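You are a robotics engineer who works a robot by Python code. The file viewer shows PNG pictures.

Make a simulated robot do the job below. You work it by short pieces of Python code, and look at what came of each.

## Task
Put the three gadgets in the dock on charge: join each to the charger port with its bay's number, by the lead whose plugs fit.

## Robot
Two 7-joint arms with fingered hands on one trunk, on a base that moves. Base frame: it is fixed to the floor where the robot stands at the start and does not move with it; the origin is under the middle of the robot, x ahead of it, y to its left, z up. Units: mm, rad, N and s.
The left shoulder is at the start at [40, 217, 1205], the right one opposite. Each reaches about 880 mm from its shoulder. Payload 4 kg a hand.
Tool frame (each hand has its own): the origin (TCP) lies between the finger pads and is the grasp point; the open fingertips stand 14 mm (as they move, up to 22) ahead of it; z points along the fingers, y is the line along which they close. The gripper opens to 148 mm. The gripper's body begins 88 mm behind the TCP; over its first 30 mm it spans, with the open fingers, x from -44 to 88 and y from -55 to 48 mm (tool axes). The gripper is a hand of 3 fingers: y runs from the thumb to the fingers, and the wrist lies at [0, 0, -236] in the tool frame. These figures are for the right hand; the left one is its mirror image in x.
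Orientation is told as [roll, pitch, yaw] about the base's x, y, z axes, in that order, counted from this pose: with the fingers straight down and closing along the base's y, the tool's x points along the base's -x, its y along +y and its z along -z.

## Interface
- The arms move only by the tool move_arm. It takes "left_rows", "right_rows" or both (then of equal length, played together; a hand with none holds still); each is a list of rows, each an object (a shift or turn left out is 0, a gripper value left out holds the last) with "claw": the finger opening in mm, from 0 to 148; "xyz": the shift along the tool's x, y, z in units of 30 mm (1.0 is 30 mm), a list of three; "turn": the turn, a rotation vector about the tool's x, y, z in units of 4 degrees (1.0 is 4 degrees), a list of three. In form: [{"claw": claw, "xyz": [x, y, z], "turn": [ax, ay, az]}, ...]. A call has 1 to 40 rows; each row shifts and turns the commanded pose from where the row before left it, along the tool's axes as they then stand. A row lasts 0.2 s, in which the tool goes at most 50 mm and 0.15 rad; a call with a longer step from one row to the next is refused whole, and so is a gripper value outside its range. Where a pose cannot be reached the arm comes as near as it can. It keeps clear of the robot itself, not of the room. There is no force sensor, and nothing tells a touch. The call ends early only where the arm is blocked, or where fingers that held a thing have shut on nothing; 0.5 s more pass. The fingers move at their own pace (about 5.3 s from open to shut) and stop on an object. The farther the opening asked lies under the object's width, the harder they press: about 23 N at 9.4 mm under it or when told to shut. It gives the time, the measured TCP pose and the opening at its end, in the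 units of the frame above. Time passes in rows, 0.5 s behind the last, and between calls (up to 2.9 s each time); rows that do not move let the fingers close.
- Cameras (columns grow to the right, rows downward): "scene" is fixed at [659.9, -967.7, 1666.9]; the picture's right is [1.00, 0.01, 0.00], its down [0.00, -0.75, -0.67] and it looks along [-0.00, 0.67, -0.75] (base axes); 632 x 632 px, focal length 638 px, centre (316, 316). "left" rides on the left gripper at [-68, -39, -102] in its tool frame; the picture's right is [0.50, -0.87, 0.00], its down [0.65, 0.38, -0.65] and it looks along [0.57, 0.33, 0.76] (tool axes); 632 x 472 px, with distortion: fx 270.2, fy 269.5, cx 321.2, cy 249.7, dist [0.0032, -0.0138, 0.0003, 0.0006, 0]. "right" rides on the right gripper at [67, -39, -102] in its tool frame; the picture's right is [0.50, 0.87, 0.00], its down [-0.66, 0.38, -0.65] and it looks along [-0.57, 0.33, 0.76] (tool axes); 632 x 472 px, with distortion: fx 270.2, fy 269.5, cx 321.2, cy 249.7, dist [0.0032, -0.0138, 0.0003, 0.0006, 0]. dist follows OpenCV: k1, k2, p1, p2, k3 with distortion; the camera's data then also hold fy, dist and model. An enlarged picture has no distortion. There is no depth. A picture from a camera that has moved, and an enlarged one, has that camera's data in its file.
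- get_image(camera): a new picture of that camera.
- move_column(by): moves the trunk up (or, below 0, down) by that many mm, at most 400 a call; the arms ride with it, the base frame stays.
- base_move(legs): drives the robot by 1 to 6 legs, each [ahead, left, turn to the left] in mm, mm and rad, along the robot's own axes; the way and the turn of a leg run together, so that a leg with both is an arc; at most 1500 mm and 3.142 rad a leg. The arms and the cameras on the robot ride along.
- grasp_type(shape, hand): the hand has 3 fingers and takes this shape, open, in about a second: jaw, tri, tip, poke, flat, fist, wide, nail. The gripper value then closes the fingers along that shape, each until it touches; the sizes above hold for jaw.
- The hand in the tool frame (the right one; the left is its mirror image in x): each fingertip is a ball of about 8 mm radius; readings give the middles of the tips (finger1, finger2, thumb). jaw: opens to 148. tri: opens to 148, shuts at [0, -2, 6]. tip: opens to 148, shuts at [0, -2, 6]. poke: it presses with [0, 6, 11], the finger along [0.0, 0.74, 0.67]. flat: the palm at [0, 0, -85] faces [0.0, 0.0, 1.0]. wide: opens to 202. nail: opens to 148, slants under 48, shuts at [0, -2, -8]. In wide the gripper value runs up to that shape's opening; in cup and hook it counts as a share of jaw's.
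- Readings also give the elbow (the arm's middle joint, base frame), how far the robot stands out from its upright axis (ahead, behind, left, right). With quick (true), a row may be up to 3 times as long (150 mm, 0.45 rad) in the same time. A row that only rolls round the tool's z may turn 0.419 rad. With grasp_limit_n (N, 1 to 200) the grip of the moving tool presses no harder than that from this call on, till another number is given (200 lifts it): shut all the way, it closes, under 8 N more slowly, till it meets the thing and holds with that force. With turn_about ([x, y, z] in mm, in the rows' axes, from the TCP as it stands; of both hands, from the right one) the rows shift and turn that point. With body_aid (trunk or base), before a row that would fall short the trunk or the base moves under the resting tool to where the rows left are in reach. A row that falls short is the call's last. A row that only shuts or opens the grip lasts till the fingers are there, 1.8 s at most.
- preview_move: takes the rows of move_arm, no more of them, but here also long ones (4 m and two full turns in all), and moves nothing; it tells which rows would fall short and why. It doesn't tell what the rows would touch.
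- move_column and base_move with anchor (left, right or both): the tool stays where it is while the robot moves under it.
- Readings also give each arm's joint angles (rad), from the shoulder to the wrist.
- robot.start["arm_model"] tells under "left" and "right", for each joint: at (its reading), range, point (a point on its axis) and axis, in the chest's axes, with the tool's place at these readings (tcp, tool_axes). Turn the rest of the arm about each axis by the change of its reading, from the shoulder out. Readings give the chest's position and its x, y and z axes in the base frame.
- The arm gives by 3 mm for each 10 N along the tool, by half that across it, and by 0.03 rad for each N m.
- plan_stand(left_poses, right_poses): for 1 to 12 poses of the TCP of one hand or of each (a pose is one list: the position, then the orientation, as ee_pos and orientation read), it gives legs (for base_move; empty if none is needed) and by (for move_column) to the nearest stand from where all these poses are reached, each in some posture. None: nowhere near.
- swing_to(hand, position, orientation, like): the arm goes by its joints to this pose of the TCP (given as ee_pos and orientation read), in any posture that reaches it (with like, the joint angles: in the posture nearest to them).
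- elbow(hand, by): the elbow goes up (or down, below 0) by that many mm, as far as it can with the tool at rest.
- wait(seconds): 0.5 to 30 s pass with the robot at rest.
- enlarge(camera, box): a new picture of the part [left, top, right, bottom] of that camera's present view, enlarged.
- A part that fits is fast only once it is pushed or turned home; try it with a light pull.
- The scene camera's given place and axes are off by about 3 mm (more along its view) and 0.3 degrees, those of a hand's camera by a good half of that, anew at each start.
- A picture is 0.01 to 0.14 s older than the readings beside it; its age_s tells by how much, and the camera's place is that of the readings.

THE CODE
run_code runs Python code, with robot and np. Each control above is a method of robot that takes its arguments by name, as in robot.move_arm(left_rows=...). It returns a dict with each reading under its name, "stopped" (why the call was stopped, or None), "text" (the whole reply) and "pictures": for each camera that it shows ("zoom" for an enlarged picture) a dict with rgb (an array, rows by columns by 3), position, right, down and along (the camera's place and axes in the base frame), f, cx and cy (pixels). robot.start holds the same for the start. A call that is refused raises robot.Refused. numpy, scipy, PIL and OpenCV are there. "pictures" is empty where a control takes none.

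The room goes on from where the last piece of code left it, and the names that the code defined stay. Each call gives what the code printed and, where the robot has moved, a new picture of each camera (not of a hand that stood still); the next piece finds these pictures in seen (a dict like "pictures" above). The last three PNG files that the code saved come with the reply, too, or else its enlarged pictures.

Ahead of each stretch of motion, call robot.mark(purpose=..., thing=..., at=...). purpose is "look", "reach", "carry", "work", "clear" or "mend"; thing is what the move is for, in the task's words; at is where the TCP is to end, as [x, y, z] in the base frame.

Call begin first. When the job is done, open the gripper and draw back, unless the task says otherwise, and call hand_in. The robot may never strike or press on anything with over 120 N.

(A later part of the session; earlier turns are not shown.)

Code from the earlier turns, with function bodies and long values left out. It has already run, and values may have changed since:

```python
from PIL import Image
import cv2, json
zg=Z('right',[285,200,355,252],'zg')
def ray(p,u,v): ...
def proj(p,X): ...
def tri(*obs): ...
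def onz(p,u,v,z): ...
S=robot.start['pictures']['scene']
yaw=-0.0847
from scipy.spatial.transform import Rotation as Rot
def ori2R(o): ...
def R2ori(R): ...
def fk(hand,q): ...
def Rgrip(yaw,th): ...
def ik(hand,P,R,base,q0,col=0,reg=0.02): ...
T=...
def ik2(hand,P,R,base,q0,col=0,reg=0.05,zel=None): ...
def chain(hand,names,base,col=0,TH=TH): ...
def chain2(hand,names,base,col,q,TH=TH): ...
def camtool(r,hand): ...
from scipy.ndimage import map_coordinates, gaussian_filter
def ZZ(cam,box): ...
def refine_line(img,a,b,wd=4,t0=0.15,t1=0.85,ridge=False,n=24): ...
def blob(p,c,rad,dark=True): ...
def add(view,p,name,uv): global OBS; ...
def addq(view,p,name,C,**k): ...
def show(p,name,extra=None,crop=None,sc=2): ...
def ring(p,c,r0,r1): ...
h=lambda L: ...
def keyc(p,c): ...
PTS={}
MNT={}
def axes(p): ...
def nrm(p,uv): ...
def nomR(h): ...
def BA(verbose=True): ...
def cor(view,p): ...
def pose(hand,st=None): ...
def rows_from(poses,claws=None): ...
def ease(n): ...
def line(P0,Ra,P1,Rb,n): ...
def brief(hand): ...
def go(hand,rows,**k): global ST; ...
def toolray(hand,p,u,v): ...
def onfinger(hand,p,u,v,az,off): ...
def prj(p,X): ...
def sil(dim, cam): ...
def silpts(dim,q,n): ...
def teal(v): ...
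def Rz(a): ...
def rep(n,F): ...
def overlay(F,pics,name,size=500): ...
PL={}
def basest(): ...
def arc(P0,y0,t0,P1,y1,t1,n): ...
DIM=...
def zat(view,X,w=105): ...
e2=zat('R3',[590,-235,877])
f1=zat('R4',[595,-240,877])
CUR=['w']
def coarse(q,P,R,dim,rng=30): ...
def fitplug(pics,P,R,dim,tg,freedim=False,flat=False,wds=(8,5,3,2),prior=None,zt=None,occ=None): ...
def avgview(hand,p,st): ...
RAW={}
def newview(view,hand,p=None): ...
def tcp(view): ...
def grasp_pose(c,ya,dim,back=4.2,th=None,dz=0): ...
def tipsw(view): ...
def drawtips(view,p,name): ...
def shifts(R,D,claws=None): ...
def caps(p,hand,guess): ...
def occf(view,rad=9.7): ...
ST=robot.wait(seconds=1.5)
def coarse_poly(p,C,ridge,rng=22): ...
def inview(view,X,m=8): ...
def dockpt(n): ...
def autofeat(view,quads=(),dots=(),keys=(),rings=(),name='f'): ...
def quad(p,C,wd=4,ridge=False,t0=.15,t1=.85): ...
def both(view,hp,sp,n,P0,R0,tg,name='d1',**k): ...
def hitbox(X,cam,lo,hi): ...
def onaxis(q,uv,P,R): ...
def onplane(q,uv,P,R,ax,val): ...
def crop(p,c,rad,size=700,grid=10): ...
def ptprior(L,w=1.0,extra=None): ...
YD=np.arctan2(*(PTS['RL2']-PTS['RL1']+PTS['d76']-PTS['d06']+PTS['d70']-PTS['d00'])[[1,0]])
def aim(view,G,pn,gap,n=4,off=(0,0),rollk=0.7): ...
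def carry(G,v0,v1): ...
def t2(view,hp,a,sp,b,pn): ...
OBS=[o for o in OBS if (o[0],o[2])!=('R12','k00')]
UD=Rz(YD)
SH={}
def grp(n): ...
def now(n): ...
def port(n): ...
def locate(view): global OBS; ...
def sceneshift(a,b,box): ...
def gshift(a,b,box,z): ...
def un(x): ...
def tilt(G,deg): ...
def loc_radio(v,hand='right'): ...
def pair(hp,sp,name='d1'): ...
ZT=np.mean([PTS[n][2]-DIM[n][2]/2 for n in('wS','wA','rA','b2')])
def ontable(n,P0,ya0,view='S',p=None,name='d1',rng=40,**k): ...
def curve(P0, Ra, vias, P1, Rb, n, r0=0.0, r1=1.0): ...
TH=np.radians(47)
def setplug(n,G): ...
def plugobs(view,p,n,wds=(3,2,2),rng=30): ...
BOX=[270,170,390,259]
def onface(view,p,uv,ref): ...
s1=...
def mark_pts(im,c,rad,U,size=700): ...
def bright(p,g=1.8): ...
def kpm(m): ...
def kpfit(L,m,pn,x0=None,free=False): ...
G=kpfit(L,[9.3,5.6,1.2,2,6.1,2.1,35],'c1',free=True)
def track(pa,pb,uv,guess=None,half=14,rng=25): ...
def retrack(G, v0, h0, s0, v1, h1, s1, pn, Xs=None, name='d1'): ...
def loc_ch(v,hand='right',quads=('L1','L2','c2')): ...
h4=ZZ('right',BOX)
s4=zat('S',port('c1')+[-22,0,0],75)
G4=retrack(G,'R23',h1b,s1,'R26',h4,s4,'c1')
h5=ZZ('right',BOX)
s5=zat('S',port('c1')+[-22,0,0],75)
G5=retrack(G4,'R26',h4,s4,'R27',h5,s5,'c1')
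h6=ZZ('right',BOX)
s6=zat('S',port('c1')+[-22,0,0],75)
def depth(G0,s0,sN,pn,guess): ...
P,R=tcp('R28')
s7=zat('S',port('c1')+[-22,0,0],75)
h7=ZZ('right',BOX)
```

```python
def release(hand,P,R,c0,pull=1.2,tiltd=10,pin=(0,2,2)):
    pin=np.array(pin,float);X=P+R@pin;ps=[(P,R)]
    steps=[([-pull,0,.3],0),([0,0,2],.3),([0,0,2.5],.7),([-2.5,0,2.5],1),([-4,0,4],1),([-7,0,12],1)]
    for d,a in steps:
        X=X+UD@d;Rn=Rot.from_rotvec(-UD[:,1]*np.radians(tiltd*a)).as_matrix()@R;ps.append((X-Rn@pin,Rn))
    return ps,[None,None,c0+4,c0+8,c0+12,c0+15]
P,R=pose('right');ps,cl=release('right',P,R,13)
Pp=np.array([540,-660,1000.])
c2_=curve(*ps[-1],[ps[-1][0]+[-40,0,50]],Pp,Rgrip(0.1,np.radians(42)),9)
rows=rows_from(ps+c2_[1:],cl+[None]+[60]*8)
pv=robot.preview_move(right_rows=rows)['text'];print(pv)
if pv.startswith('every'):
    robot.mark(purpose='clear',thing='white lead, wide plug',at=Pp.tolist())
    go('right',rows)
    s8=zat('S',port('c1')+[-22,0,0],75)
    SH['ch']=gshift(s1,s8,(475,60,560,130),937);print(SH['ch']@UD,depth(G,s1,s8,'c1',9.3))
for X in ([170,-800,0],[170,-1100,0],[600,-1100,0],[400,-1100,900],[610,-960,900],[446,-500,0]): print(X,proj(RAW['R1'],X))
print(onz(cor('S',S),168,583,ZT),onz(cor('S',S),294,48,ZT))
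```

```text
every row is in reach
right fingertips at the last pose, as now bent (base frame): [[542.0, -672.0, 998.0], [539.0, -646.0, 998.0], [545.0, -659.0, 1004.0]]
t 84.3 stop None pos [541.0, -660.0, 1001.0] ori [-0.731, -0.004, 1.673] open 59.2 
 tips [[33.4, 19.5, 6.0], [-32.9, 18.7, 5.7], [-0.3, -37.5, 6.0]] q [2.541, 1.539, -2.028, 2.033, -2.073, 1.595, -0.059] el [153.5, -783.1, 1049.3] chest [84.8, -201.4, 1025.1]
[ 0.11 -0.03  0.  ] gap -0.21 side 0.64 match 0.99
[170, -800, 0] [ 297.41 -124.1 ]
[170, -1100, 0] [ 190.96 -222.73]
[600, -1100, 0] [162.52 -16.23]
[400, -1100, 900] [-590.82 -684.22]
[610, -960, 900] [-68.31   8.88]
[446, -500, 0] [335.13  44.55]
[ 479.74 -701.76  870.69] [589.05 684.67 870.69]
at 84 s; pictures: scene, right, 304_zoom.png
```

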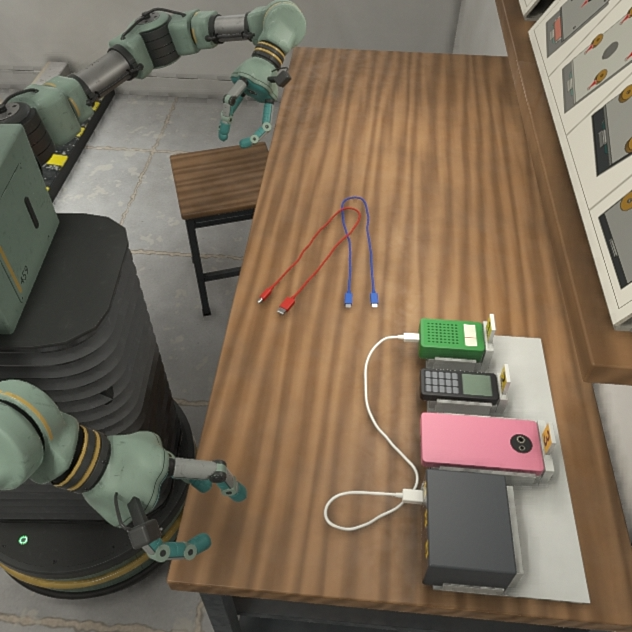

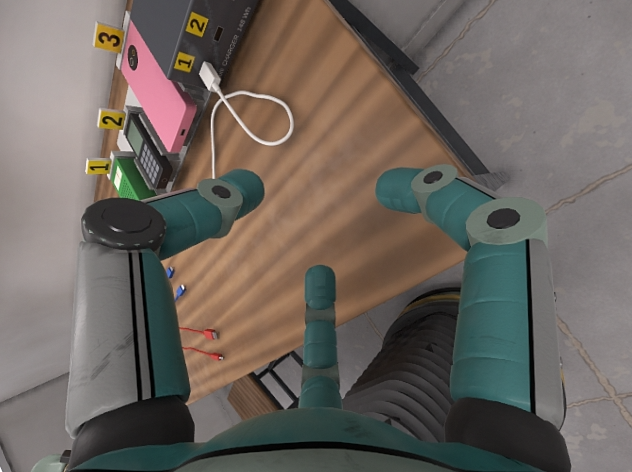

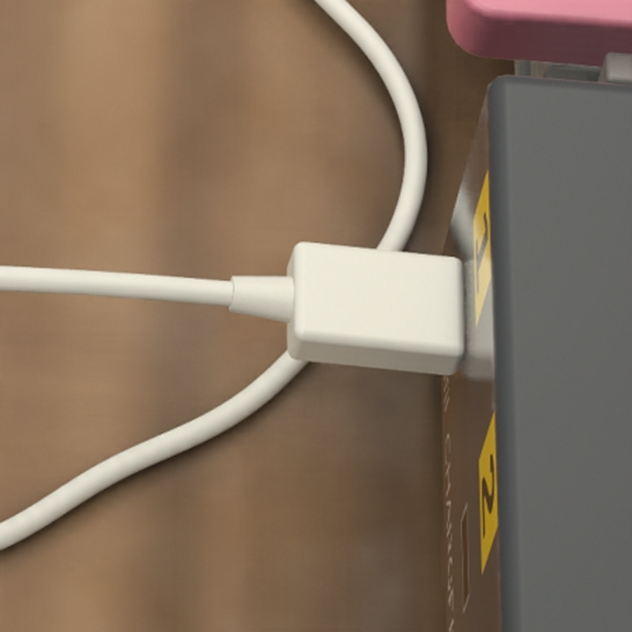

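```python
T.update({'rB':([573,-214,885],-2.1),'phone':([785,-422,908],yaw),'rA':([612,-237,885],-2.1),'ch2':([770,-639,908],yaw),'b1':([755,-221,885],-1.57),'pink':([780,-513,906],yaw),'b2':([711,-223,885],-1.63),'ch3':([768,-677,908],yaw),'pre':([735,-418,915],yaw)})
for b,c in [((165,-500,0.0),-180),((165,-530,-0.1),-180),((150,-520,-0.15),-180),((165,-560,-0.2),-180),((165,-530,-0.1),-230)]:
    print(b,c);chain2('left',['rB','pre','phone','rA','ch2','b1','pink','b2','ch3'],b,c,ST['left_joint angles'],np.radians(47))
```

```text
(165, -500, 0.0) -180
  rB [ 1.57  1.11 -1.5   1.56 -1.45  2.06 -2.27] 0.0 0.0 [ 397.   29. 1026.] 0.31
  pre [ 1.92  0.51 -1.84  2.1  -2.66  1.58  1.19] 0.0 0.0 [ 523. -133. 1133.] 0.37
  phone [ 2.08  0.38 -2.14  1.91 -2.46  1.18  1.38] 0.0 0.0 [ 518. -171. 1183.] 0.11
  rA [ 1.82  0.96 -1.92  1.42 -1.21  1.91 -2.34] 0.0 0.0 [ 435.   -1. 1072.] 0.54
  ch2 [ 1.94 -0.13 -1.91  1.47 -2.43  1.45  1.28] 0.0 0.0 [ 545. -361. 1145.] 0.56
  b1 [ 1.69  0.82 -1.75  0.98 -1.17  1.73 -2.02] 0.0 0.0 [ 476.  -37. 1051.] 0.52
  pink [ 1.99  0.19 -1.99  1.78 -2.49  1.36  1.34] 0.0 0.0 [ 544. -244. 1162.] 0.41
  b2 [ 1.74  0.93 -1.82  1.21 -1.12  1.65 -1.98] 0.0 0.0 [ 445.   -8. 1059.] 0.49
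  ch3 [ 1.91 -0.23 -1.88  1.34 -2.43  1.48  1.22] 0.0 0.0 [ 539. -396. 1132.] 0.5
(165, -530, -0.1) -180
  rB [ 1.6   1.29 -1.55  1.57 -1.48  2.14 -2.37] 0.0 0.0 [ 391.    8. 1029.] 0.24
  pre [ 1.93  0.72 -1.85  2.22 -2.7   1.63  1.15] 0.0 0.0 [ 527. -130. 1121.] 0.4
  phone [ 2.1   0.6  -2.16  2.03 -2.53  1.26  1.33] 0.0 0.0 [ 525. -163. 1171.] 0.12
  rA [ 1.92  1.14 -2.03  1.45 -1.25  1.97 -2.41] 0.0 0.0 [ 430.  -18. 1073.] 0.5
  ch2 [ 2.01  0.04 -2.    1.67 -2.43  1.43  1.4 ] 0.0 0.0 [ 562. -366. 1169.] 0.56
  b1 [ 1.76  1.   -1.88  1.02 -1.13  1.75 -2.09] 0.0 0.0 [ 476.  -51. 1058.] 0.55
  pink [ 2.04  0.37 -2.07  1.93 -2.52  1.37  1.39] 0.0 0.0 [ 556. -245. 1172.] 0.43
  b2 [ 1.82  1.11 -1.92  1.23 -1.12  1.7  -2.05] 0.0 0.0 [ 443.  -25. 1062.] 0.47
  ch3 [ 1.98 -0.05 -1.97  1.55 -2.42  1.46  1.35] 0.0 0.0 [ 560. -400. 1158.] 0.5
(150, -520, -0.15) -180
  rB [ 1.61  1.33 -1.55  1.56 -1.47  2.12 -2.35] 0.0 0.0 [ 392.   12. 1029.] 0.25
  pre [ 1.94  0.74 -1.87  2.2  -2.69  1.63  1.15] 0.0 0.0 [ 526. -130. 1122.] 0.4
  phone [ 2.1   0.63 -2.16  2.01 -2.53  1.27  1.31] 0.0 0.0 [ 526. -161. 1166.] 0.12
  rA [ 1.93  1.17 -2.04  1.44 -1.25  1.97 -2.4 ] 0.0 0.0 [ 431.  -14. 1071.] 0.48
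  ch2 [ 2.    0.07 -2.02  1.63 -2.43  1.43  1.38] 0.0 0.0 [ 558. -365. 1165.] 0.56
  b1 [ 1.77  1.03 -1.88  1.01 -1.13  1.75 -2.08] 0.0 0.0 [ 476.  -49. 1058.] 0.53
  pink [ 2.04  0.4  -2.08  1.9  -2.52  1.37  1.38] 0.0 0.0 [ 553. -244. 1170.] 0.43
  b2 [ 1.84  1.14 -1.93  1.23 -1.12  1.69 -2.04] 0.0 0.0 [ 444.  -22. 1061.] 0.45
  ch3 [ 1.96 -0.02 -1.98  1.51 -2.42  1.46  1.33] 0.0 0.0 [ 556. -400. 1155.] 0.5
(165, -560, -0.2) -180
  rB [ 1.64  1.47 -1.59  1.55 -1.56  2.25 -2.51] 0.0 0.0 [ 385.  -17. 1029.] 0.4
  pre [ 1.94  0.95 -1.84  2.32 -2.73  1.68  1.07] 0.0 0.0 [ 524. -128. 1103.] 0.4
  phone [ 2.12  0.84 -2.16  2.14 -2.59  1.34  1.23] 0.0 0.0 [ 527. -154. 1149.] 0.12
  rA [ 2.05  1.32 -2.13  1.45 -1.36  2.09 -2.5 ] 0.0 0.0 [ 425.  -38. 1063.] 0.45
  ch2 [ 2.06  0.22 -2.07  1.85 -2.47  1.46  1.47] 0.0 0.0 [ 580. -370. 1182.] 0.54
  b1 [ 1.85  1.16 -1.99  1.01 -1.14  1.82 -2.18] 0.0 0.0 [ 477.  -72. 1061.] 0.51
  pink [ 2.08  0.57 -2.12  2.07 -2.58  1.42  1.39] 0.0 0.0 [ 566. -242. 1169.] 0.41
  b2 [ 1.95  1.27 -2.06  1.22 -1.16  1.79 -2.14] 0.0 0.0 [ 442.  -48. 1061.] 0.44
  ch3 [ 2.04  0.12 -2.06  1.75 -2.43  1.46  1.47] 0.0 0.0 [ 577. -407. 1180.] 0.49
(165, -530, -0.1) -230
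  rB [ 1.71  1.28 -1.52  1.54 -1.52  2.28 -2.37] 0.0 0.0 [395.   6. 994.] 0.21
  pre [ 1.99  0.72 -1.74  2.18 -2.59  1.69  1.02] 0.0 0.0 [ 519. -128. 1089.] 0.36
  phone [ 2.16  0.62 -2.06  2.   -2.41  1.32  1.18] 0.0 0.0 [ 513. -155. 1136.] 0.08
  rA [ 2.01  1.13 -2.01  1.42 -1.29  2.1  -2.41] 0.0 0.0 [ 428.  -20. 1040.] 0.43
  ch2 [ 2.06  0.06 -1.92  1.63 -2.37  1.49  1.27] 0.0 0.0 [ 554. -358. 1139.] 0.51
  b1 [ 1.82  0.99 -1.79  0.99 -1.24  1.88 -2.07] 0.0 0.0 [ 476.  -54. 1024.] 0.42
  pink [ 2.05  0.41 -1.92  1.9  -2.47  1.49  1.2 ] 0.0 0.0 [ 550. -232. 1127.] 0.36
  b2 [ 1.87  1.1  -1.82  1.21 -1.22  1.84 -2.01] 0.0 0.0 [ 444.  -27. 1023.] 0.38
  ch3 [ 2.   -0.02 -1.85  1.52 -2.42  1.57  1.2 ] 0.0 0.0 [ 557. -391. 1121.] 0.42
at 84 s; pictures: none, as the robot has not moved
```

```python
ims=[]
for hd in('right','left'):
    p=robot.get_image(camera=hd)['pictures'][hd];im=p['rgb'].copy()
    for x in(-100,150,400,650):
        for y in(-800,-1000,-1200):
            if (np.array([x,y,0])-p['position'])@p['along']>0:
                u=proj(p,[x,y,0]).astype(int);cv2.circle(im,tuple(u.tolist()),3,(255,0,0),-1);cv2.putText(im,'%d,%d'%(x,y),tuple(u.tolist()),0,.33,(255,255,0))
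    ims.append(im)
Image.fromarray(np.hstack(ims)).save('d1.png')
```

```text
at 84 s; pictures: d1.png
```

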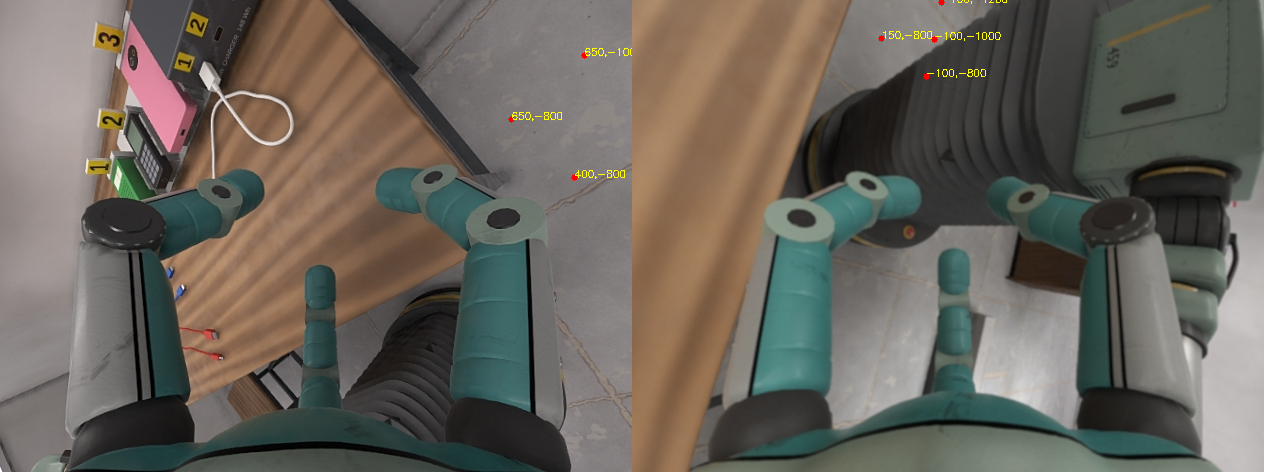

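```python
robot.mark(purpose='reach',thing='red lead, round plug',at=[573,-214,888])
ST=robot.base_move(legs=[[92,-312,-0.15]]);brief('left');print(ST['robot x, y, heading'])
PL['rB']['tg']=[9,4.5,4.5]
GR=ontable('rA',PTS['rA']+Rz(-2.1)[:,0]*12.8,-2.098,name=None)
sB=zat('S',[567,-226,875],60)
newview('L1','left')
```

```text
t 87.0 stop None pos [601.8, -287.6, 982.7] ori [-0.956, 0.003, -0.666] open 36.5 
 tips [[-23.1, 13.1, 5.9], [22.5, 12.6, 5.6], [0.2, -26.9, 6.3]] q [1.73, 1.072, -1.506, 1.384, -1.438, 2.374, -2.402] el [460.6, -39.6, 1061.4] chest [156.1, -527.9, 1025.8]
[152.5, -526.7, -0.133]
rA [ 600.84 -255.66  875.13] rpy [   0.      0.02 -120.33] dim [25.6  15.75  8.88] bottom 870.7 rms 0.13 [40] sd [0.09 0.2  0.2  0.06 0.07 0.11]
at 87 s; pictures: scene, right, left, 309_zoom.png, 310_zoom.png
```

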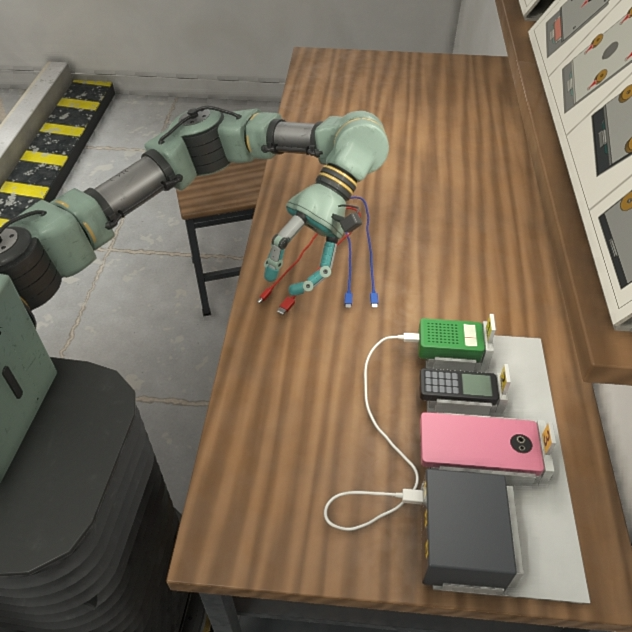

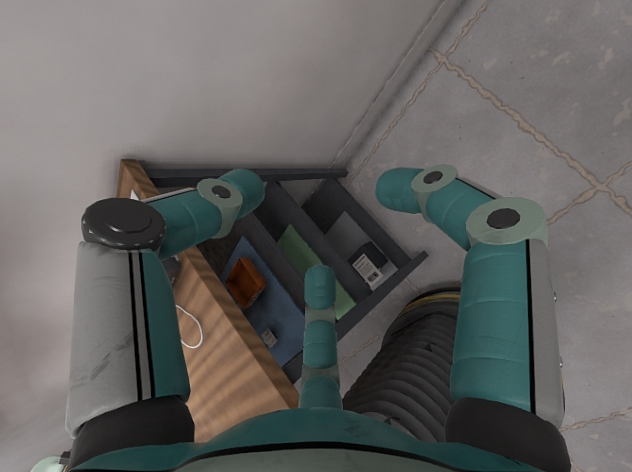

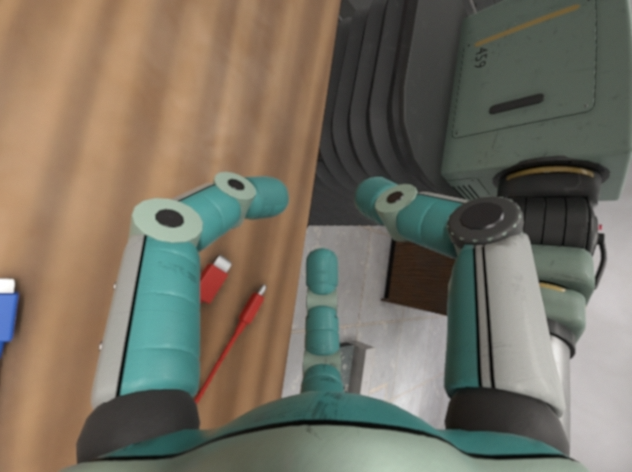

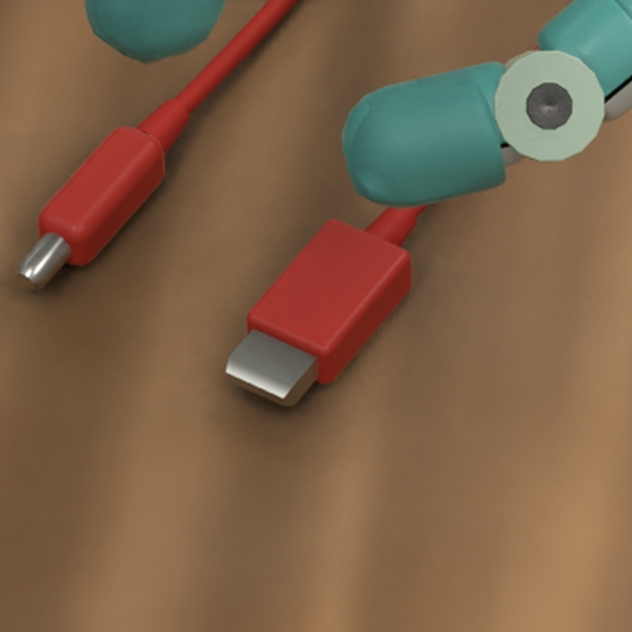

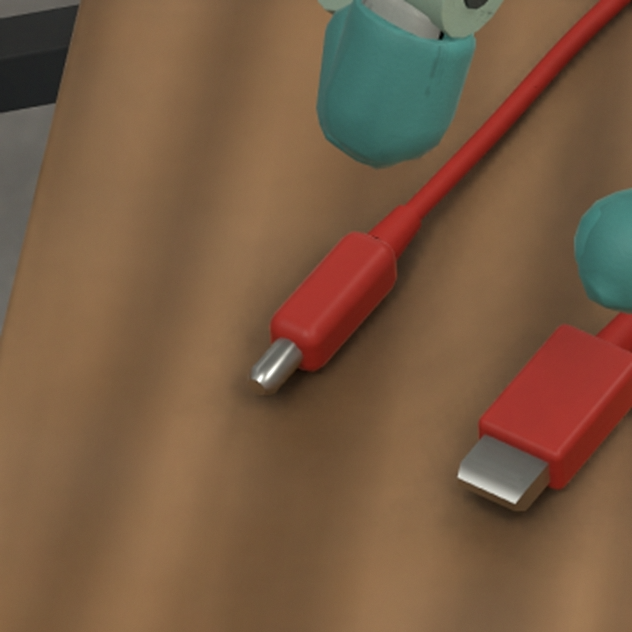

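```python
pR5=[o[1] for o in OBS if o[0]=='R5' and o[2]=='rA'][0]
CUR[0]='r';pics=[cor('S',sB),cor('R0',zg),cor('R3',e2),cor('R4',f1),cor('R5',pR5)]
P0=PL['rB']['P']+(GR['P']-PL['rA']['P']);P0[2]=ZT+4.6
for RHO in(1.5,2.0,2.5,3.0):
    F=fitplug(pics,P0,Rz(-2.1),[24.7,9.3,9.3],[9,4.5,4.5],True,wds=(8,5,3,2,2));rep(str(RHO),F)
    if RHO==2.0:FB=F
RHO=2.0;overlay(FB,pics[::2],'d1',450);RHO=1.2
```

```text
1.5 [ 563.27 -233.47  876.04] rpy [  -2.3     0.01 -120.15] dim [24.77  9.24  8.86] bottom 871.61 rms 0.31 [42, 45, 38, 43, 45] sd [0.07 0.1  0.07 0.17 0.26 0.09]
2.0 [ 563.16 -233.61  876.01] rpy [  -2.07    0.12 -120.28] dim [25.09  9.46  9.17] bottom 871.45 rms 0.29 [41, 43, 38, 43, 43] sd [0.07 0.1  0.07 0.18 0.28 0.09]
2.5 [ 563.14 -233.66  876.02] rpy [  -1.46    0.06 -120.24] dim [25.26  9.7   9.48] bottom 871.3 rms 0.28 [41, 42, 37, 43, 42] sd [0.08 0.13 0.07 0.2  0.31 0.09]
3.0 [ 563.05 -233.84  876.03] rpy [  -0.48    0.01 -120.15] dim [25.54  9.89  9.83] bottom 871.11 rms 0.29 [40, 43, 37, 42, 41] sd [0.08 0.12 0.07 0.23 0.35 0.09]
at 87 s; pictures: d1.png
```

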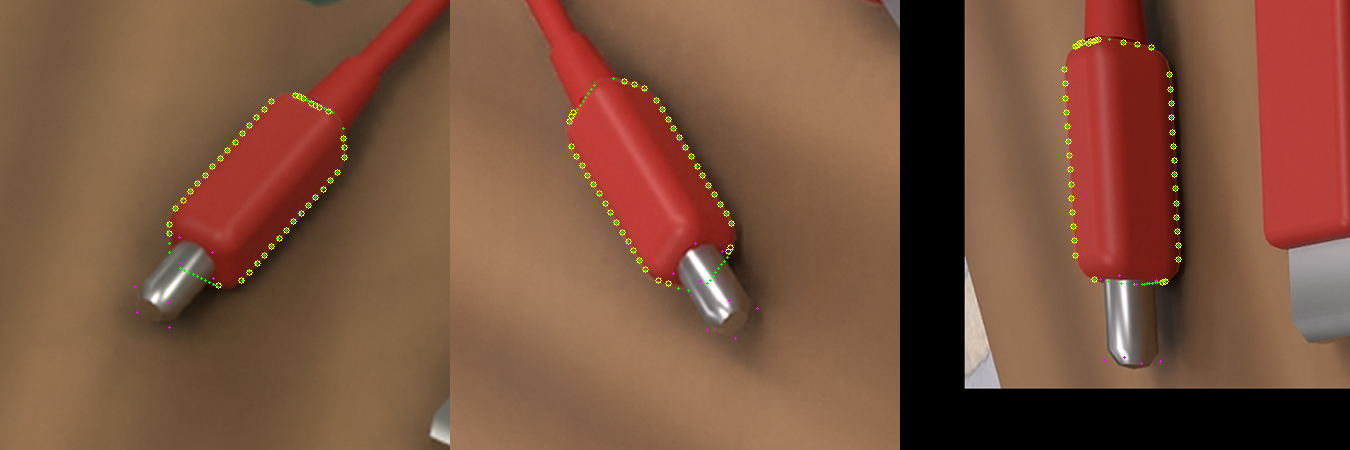

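```python
_sil,_silpts=sil,silpts
def sil(dim,cam):
    global RHO;RHO=2.4 if dim[1]<10.8 else 1.2;return _sil(dim,cam)
def silpts(dim,q,n):
    global RHO;RHO=2.4 if dim[1]<10.8 else 1.2;return _silpts(dim,q,n)
DIM['rB']=[25.2,9.6,9.5];PL['rB']=dict(P=np.array([563.14,-233.66,876.0]),R=Rz(np.radians(-120.24)),dim=DIM['rB'],tg=[9,4.5,4.5])
PTS['rB']=PL['rB']['P']-PL['rB']['R'][:,0]*12.6
for v,p in[('S',sB),('R0',zg),('R3',e2),('R4',f1),('R5',pR5)]:plugobs(v,p,'rB',rng=6)
l1=zat('L1',PTS['rB']);l2=zat('L1',PTS['rA'])
Ga,qa=plugobs('L1',l1,'rB',rng=40);Gb,qb=plugobs('L1',l2,'rA',rng=40);overlay(Ga,[qa],'d1',400);overlay(Gb,[qb],'d2',400)
BA(False);print(MNT)
zz=[PTS[n][2]-DIM[n][2]/2 for n in('wS','wA','rA','b2','rB')];ZT=np.mean(zz);print(zz)
yB=np.radians(-120.24);P,R=tcp('L1');Pg,Rg=grasp_pose(PTS['rB'],yB,DIM['rB'],back=4.5)
rows=rows_from(curve(P,R,[Pg+[4,0,60]],Pg+[0,0,9],Rg,10),22)
pv=robot.preview_move(left_rows=rows)['text'];print(pv)
if pv.startswith('every'):
    robot.mark(purpose='reach',thing='red lead, round plug',at=Pg.tolist());go('left',rows)
```

```text
S rB [0.06 0.06 0.05] 0.22 [40]
R0 rB [-0.04 -0.04 -0.04] 0.2 [43]
R3 rB [0.15 0.12 0.12] 0.16 [37]
R4 rB [-0.15 -0.13  0.05] 0.23 [41]
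R5 rB [0.01 0.03 0.02] 0.27 [41]
L1 rB [-0.2  -1.08 -0.13] 0.15 [42]
L1 rA [-0.24 -1.25 -0.04] 0.29 [38]
{'right': array([ 0.01,  0.46,  0.13,  0.46, -0.3 , -0.14]), 'left': array([-0.28,  1.13, -0.2 ,  1.07,  0.07, -2.2 ])}
[np.float64(871.0884403490214), np.float64(870.8992817462619), np.float64(871.0769288930622), np.float64(871.1418782597001), np.float64(871.3066501781543)]
every row is in reach
left fingertips at the last pose, as now bent (base frame): [[596.0, -223.0, 883.0], [556.0, -200.0, 883.0], [562.0, -235.0, 912.0]]
t 89.6 stop None pos [571.7, -216.6, 894.8] ori [-0.823, 0.004, -0.529] open 22.0 
 tips [[-15.9, 9.3, 6.0], [15.8, 9.6, 5.2], [-0.4, -18.9, 6.7]] q [1.611, 1.316, -1.518, 1.559, -1.492, 2.166, -2.36] el [389.3, 8.9, 1033.3] chest [156.3, -527.7, 1026.2]
at 90 s; pictures: scene, left, d1.png, d2.png
```

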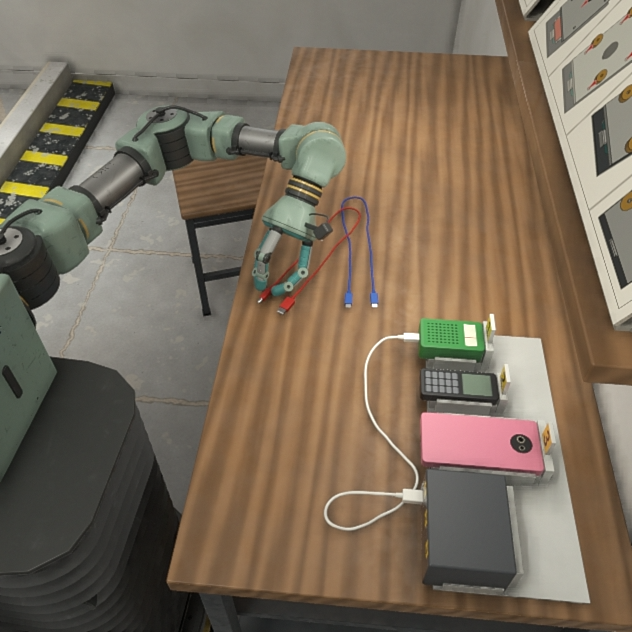

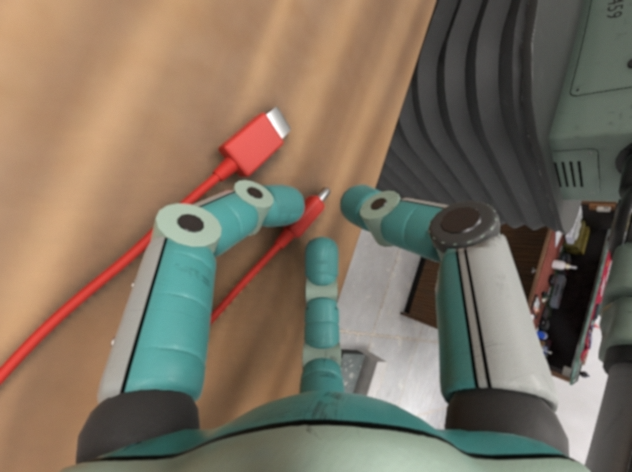

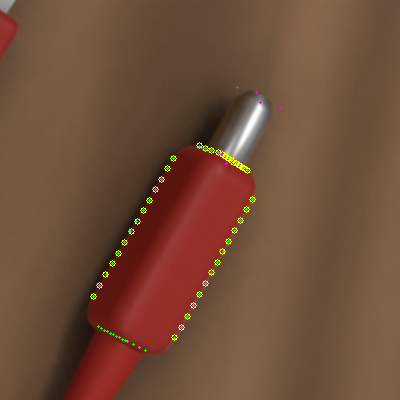

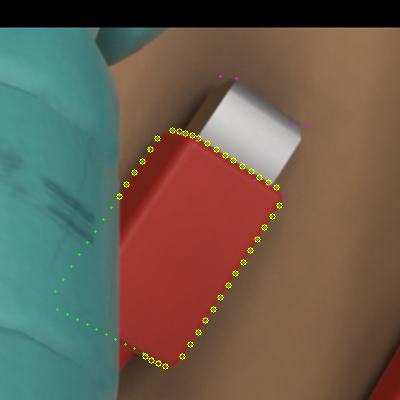

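```python
newview('L2','left');l1=zat('L2',PTS['rB']);l2=zat('L2',PTS['rA'],125)
plugobs('L2',l1,'rB',rng=40);plugobs('L2',l2,'rA',rng=40);BA(False);print(MNT)
ZT=np.mean([PTS[n][2]-DIM[n][2]/2 for n in('wS','wA','rA','b2','rB')])
U=Rz(yB);FBp=PTS['rB']+U[:,0]*12.6
print(ZT,(tipsw('L2')-FBp)@U,tipsw('L2')[:,2]-ZT)
drawtips('L2',ZZ('left',[245,165,395,277]),'d1')
def drawtipsS(view,p,name):
    q=cor('S',p);im=p['rgb'].copy()
    for X in tipsw(view):
        u=prj(q,X)[0];cv2.circle(im,(int(round(u[0])),int(round(u[1]))),int(round(8*q['f']/((X-q['position'])@q['along']))),(255,255,0),1)
    Image.fromarray(im).save(name+'.png')
drawtipsS('L2',zat('S',PTS['rB']+[3,5,10],50),'d2')
```

```text
L2 rB [ 0.39 -0.67 -0.16] 0.29 [31]
L2 rA [ 0.18 -0.33  0.04] 0.4 [50]
{'right': array([ 0.11,  0.41,  0.24,  0.47, -0.39, -0.09]), 'left': array([-0.11,  1.82, -0.83,  2.3 , -0.28, -0.93])}
870.9502568524928 [[-21.45  15.14   9.53]
 [-22.29 -16.56   9.99]
 [ -1.77  -0.31  29.78]] [14.51 14.97 34.76]
at 90 s; pictures: d1.png, d2.png
```

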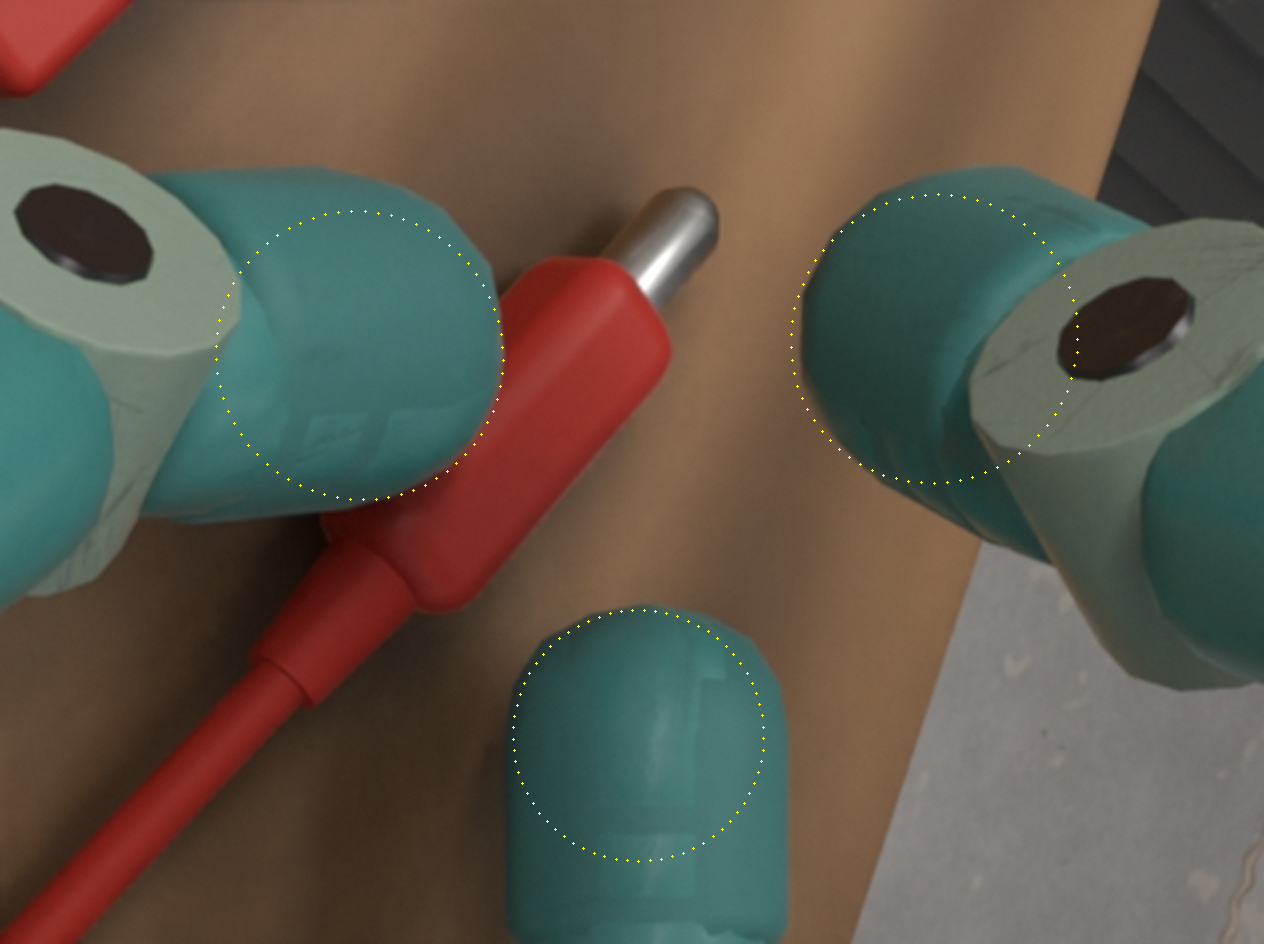

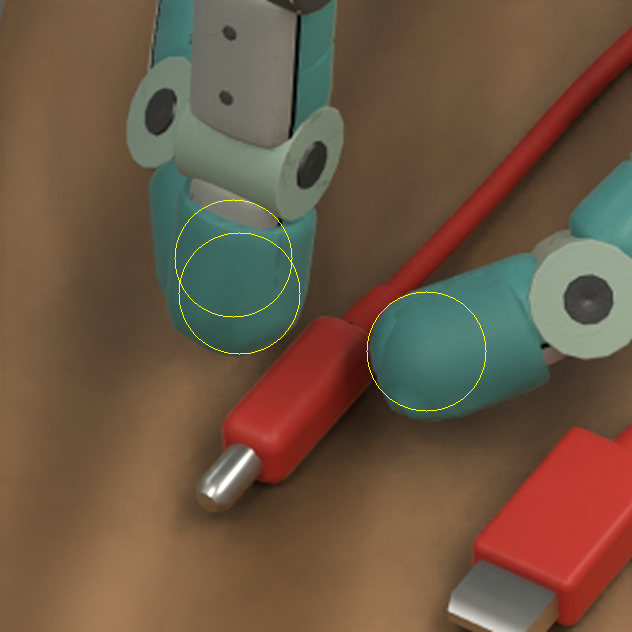

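```python
P,R=tcp('L2')
go('left',shifts(R,[U@[0,.5,-2.7],U@[0,.2,-3.3],U@[0,0,-2.5],U@[0,0,-1.7],U@[-.7,0,-2.2],U@[-.7,0,-2.3],U@[0,0,-1.5]],[None,None,None,16,12.5,9.3,6]),grasp_limit_n=16)
newview('L3','left');BOXL=[250,170,370,259];l1=ZZ('left',BOXL);l2=zat('L3',PTS['rA'],125);plugobs('L3',l2,'rA');locate('L3')
print((tipsw('L3')-FBp)@U,tipsw('L3')[:,2]-ZT,(tcp('L3')[0]-P)@U)
s1=zat('S',PTS['rB']+[0,0,5],50)
G=both('L3',l1,s1,'rB',FBp+U@[1.5,0,1],U,[9,4.5,4.5]);print((tipsw('L3')-G['P'])@G['R'])
```

```text
t 91.3 stop None pos [574.8, -215.5, 881.8] ori [-0.826, 0.002, -0.53] open 16.0 
 tips [[-10.1, 1.7, 3.3], [10.1, 2.1, 2.5], [-0.7, -5.9, 1.2]] q [1.58, 1.316, -1.524, 1.553, -1.484, 2.133, -2.372] el [391.0, 5.0, 1029.6] chest [155.9, -527.9, 1026.2]
L3 rA [ 1.27 -0.12 -0.62] 0.36 [50]
locate L3 1 max 0.2 [ 1.16  0.41  0.39 -0.36  0.8   0.25]
[[-19.58   9.87   3.37]
 [-20.48 -10.33   3.67]
 [-15.99   0.48  10.41]] [ 8.35  8.65 15.39] [ -1.33   0.5  -13.61]
tri [ 563.03 -233.46  875.74] [0.04, 0.04]
rB [ 563.07 -233.48  875.78] rpy [  -0.78    0.69 -120.85] dim [25.2  9.6  9.5] bottom 871.18 rms 0.23 [13, 17] sd [0.12 0.12 0.28 1.   0.88 0.6 ]
[[-19.59   9.82   3.43]
 [-20.27 -10.38   3.44]
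 [-15.98   0.38  10.38]]
at 91 s; pictures: scene, left, d1.png
```

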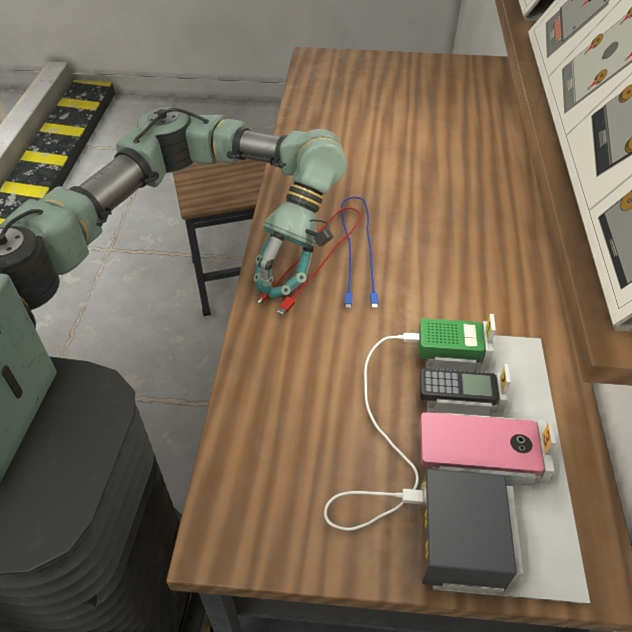

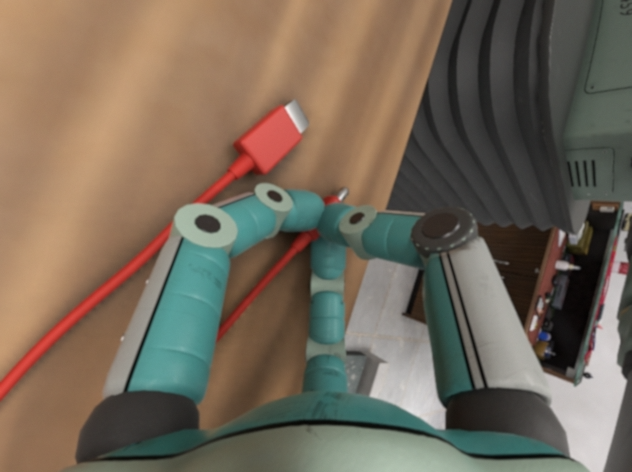

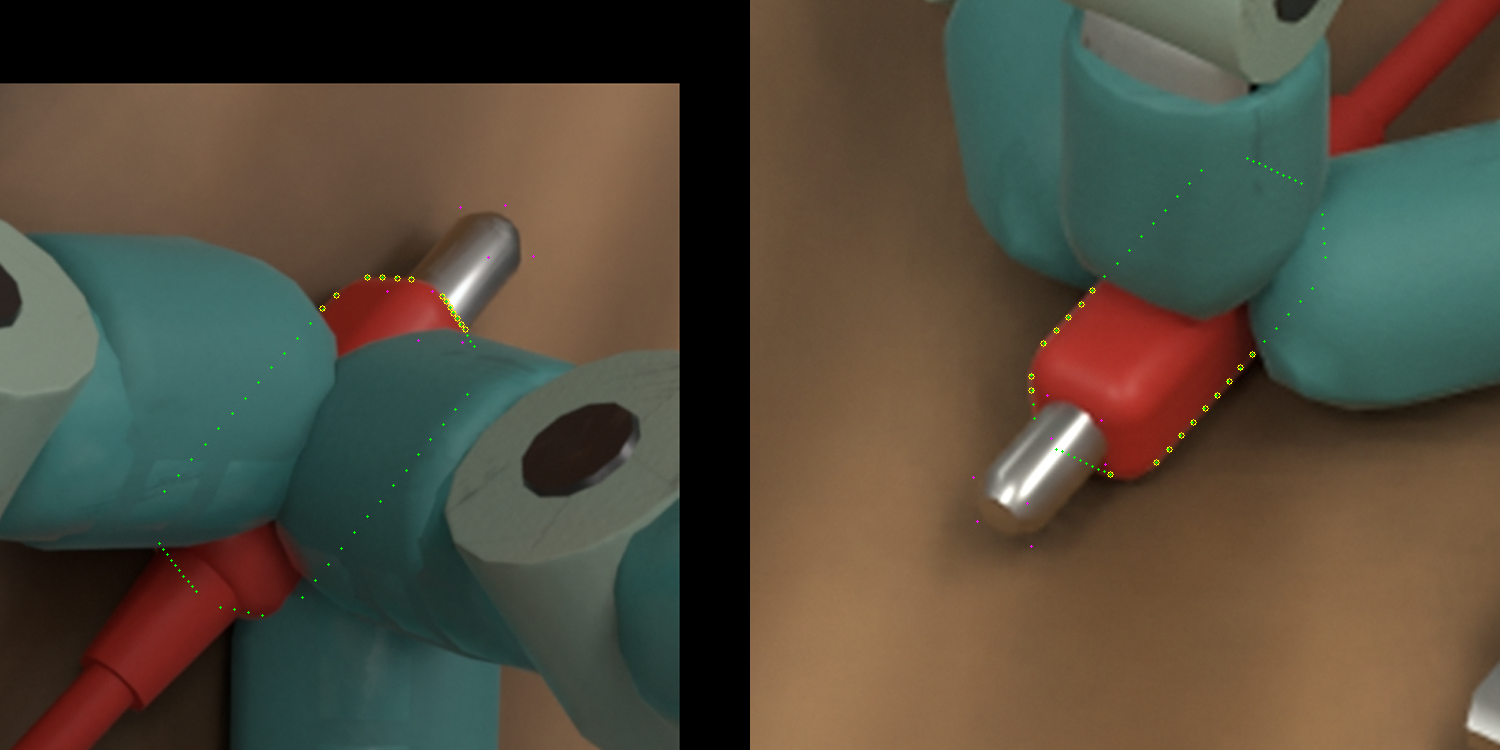

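```python
P,R=tcp('L3');rel=(R.T@(G['P']-P),R.T@G['R']);GB0=G
def prepose(rel,pn,gap,tl):
    Rt=UD@rel[1].T;return port(pn)+UD@[-gap-tl,0,0]-Rt@rel[0],Rt
Pt,Rt=prepose(rel,'ph',13,9);Rt=Rgrip(YD,TH)
robot.mark(purpose='carry',thing='red lead, round plug',at=Pt.tolist())
go('left',rows_from(line(P,R,P+[5,-10,36],Rgrip(yB+0.15,TH),5)))
l2=ZZ('left',BOXL);u0=prj(cor('L3',l1),G['P'])[0];u,c=track(l1,l2,u0,None,30);print(u-u0,c)
Image.fromarray(np.hstack([l1['rgb'],l2['rgb']])).save('d2.png')
P,R=pose('left')
rows=rows_from(curve(P,R,[P+[15,-40,45],Pt+[-100,20,55],Pt+[-35,3,8]],Pt+[0,0,1.5],Rt,22,0,.85))
pv=robot.preview_move(left_rows=rows)['text'];print(pv)
if pv.startswith('every') and c>.85 and np.linalg.norm(u-u0)<22:
    go('left',rows)
    newview('L4','left');h1=ZZ('left',[260,170,380,259]);s1=zat('S',port('ph')+[-22,0,0],70);pair(h1,s1)
```

```text
t 92.9 stop None pos [579.0, -223.8, 915.8] ori [-0.819, -0.003, -0.379] open 14.3 
 tips [[-10.1, 1.7, 3.3], [10.1, 2.1, 2.5], [-0.6, -5.1, 0.9]] q [1.609, 1.361, -1.447, 1.621, -1.417, 2.042, -2.129] el [375.3, 14.5, 1035.9] chest [156.2, -527.7, 1026.2]
[-10.16   4.13] 0.95
every row is in reach
left fingertips at the last pose, as now bent (base frame): [[769.0, -412.0, 906.0], [768.0, -431.0, 906.0], [772.0, -422.0, 912.0]]
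t 98.7 stop None pos [767.8, -420.8, 910.2] ori [-0.823, 0.0, 1.495] open 13.9 
 tips [[-10.3, 3.4, 2.7], [10.1, 2.8, 3.1], [-0.6, -5.1, 0.9]] q [1.717, 0.747, -1.606, 2.087, -2.8, 1.744, 0.918] el [536.4, -130.7, 1065.3] chest [156.1, -527.4, 1025.1]
at 99 s; pictures: scene, left, d2.png, d1.png
```

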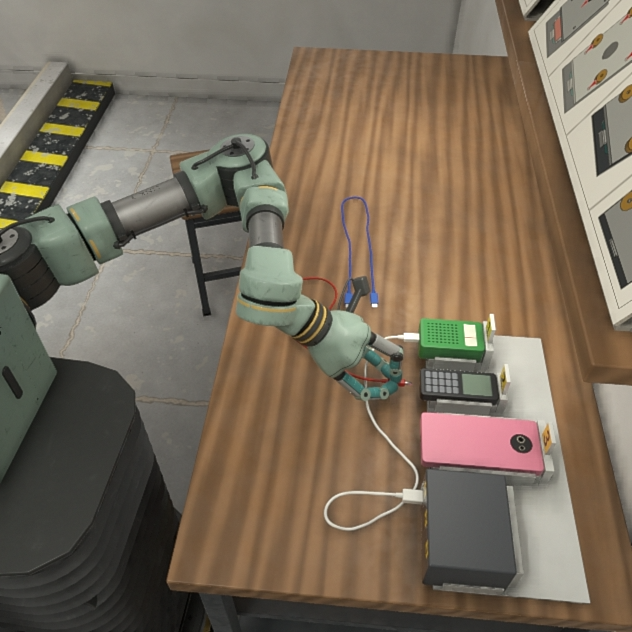

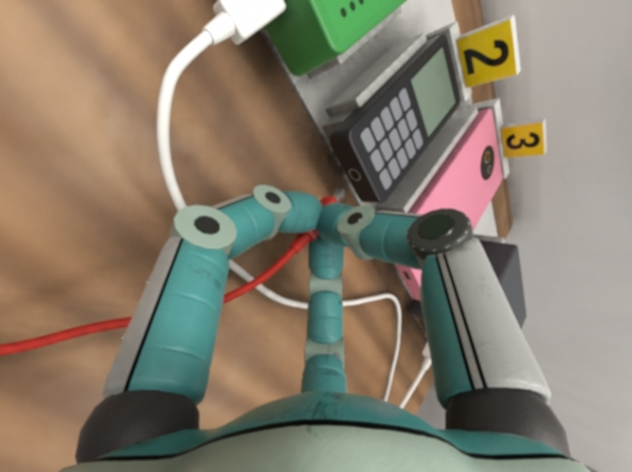

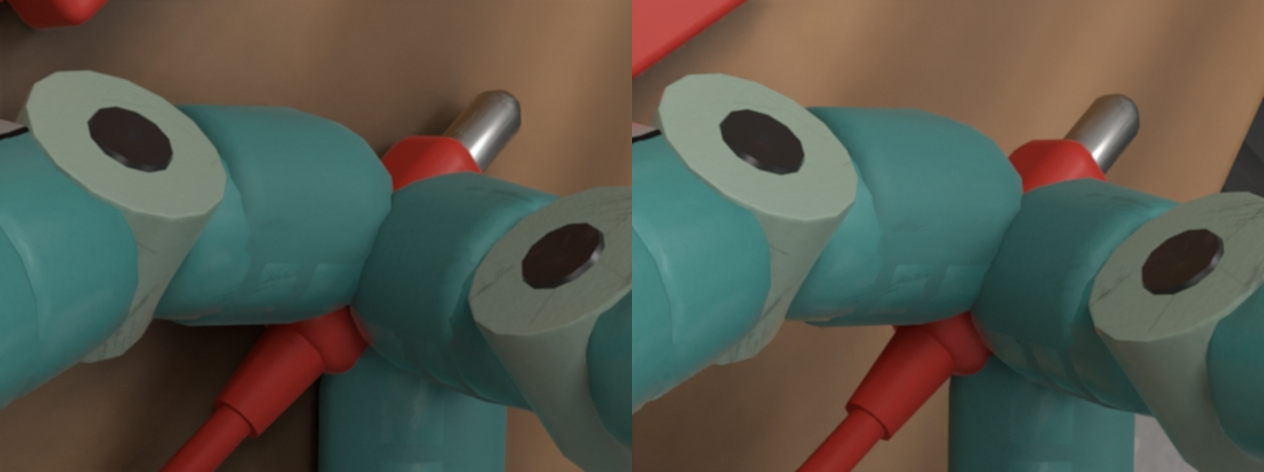

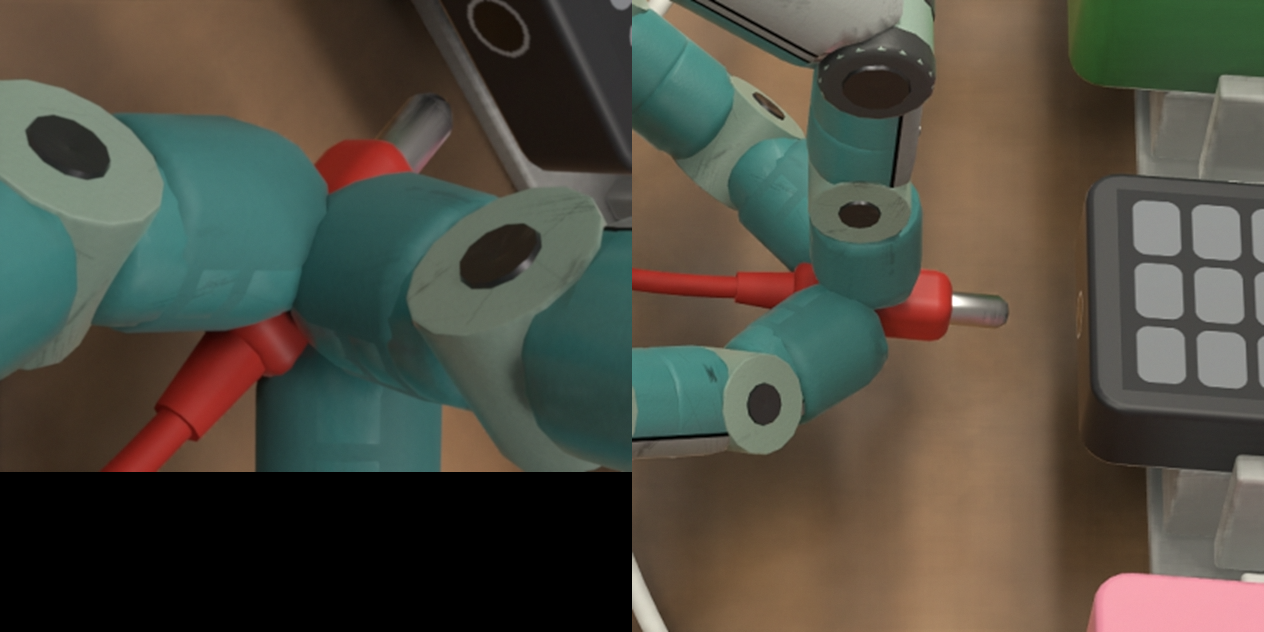

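```python
def keyc(p,c):
    g=gaussian_filter(p['rgb'].astype(float).mean(2),1.0);u,v=int(c[0]),int(c[1])
    w=g[max(v-70,0):v+70,max(u-70,0):u+70];thr=(g[v,u]+np.percentile(w,8))/2
    n,lab,st,cen=cv2.connectedComponentsWithStats((g>thr).astype(np.uint8),connectivity=4)
    return cen[lab[v,u]]
autofeat('L4',quads=['SC'],rings=['ph'],keys=['k00','k02','k40','k42'])
BA(False);print(MNT,[(o[2],(prj(cor('L4',o[1]),PTS[o[2]])[0]-o[3]).round(1).tolist()) for o in OBS if o[0]=='L4'],prj(cor('S',s1),PTS['ph']))
G=both('L4',h1,s1,'rB',*carry(GB0,'L3','L4'),[9,4.5,4.5],rng=25)
print((G['P']+G['R'][:,0]*8.5-port('ph'))@UD,Rot.from_matrix(UD.T@G['R']).as_euler('xyz',degrees=True),(tipsw('L4')-G['P'])@G['R'])
Image.fromarray(np.vstack([np.hstack([crop(bright(h1,1.4),(420,125),45,500),crop(s1,(355,310),35,500)]),np.hstack([crop(h1,(178,418),35,500),crop(s1,(110,288),30,500)])])).save('d2.png')
```

```text
{'right': array([ 0.29,  0.32,  0.36,  0.49, -0.7 ,  0.12]), 'left': array([-0.27,  2.06, -0.7 ,  3.3 , -0.65, -2.23])} [('SC0', [0.1, -0.1]), ('SC1', [0.1, -0.2]), ('SC2', [-0.1, -0.0]), ('SC3', [-0.0, -0.0]), ('ph', [0.1, 0.1]), ('k00', [-0.0, 0.0]), ('k02', [-0.1, -0.0]), ('k40', [-0.0, 0.1]), ('k42', [-0.1, 0.1])] [[448.08 313.76]]
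tri [ 788.05 -422.96  901.05] [0.05, 0.05]
rB [ 788.04 -422.98  901.11] rpy [ 0.68  1.64 -4.65] dim [25.2  9.6  9.5] bottom 896.72 rms 0.18 [11, 21] sd [0.06 0.14 0.16 1.25 0.58 0.6 ]
[-12.75  -0.96   0.26] [ 0.68  1.64 -0.07] [[-20.52  10.25   3.9 ]
 [-19.7  -10.15   4.34]
 [-16.21   0.67  11.6 ]]
at 102 s; pictures: f.png, d1.png, d2.png
```

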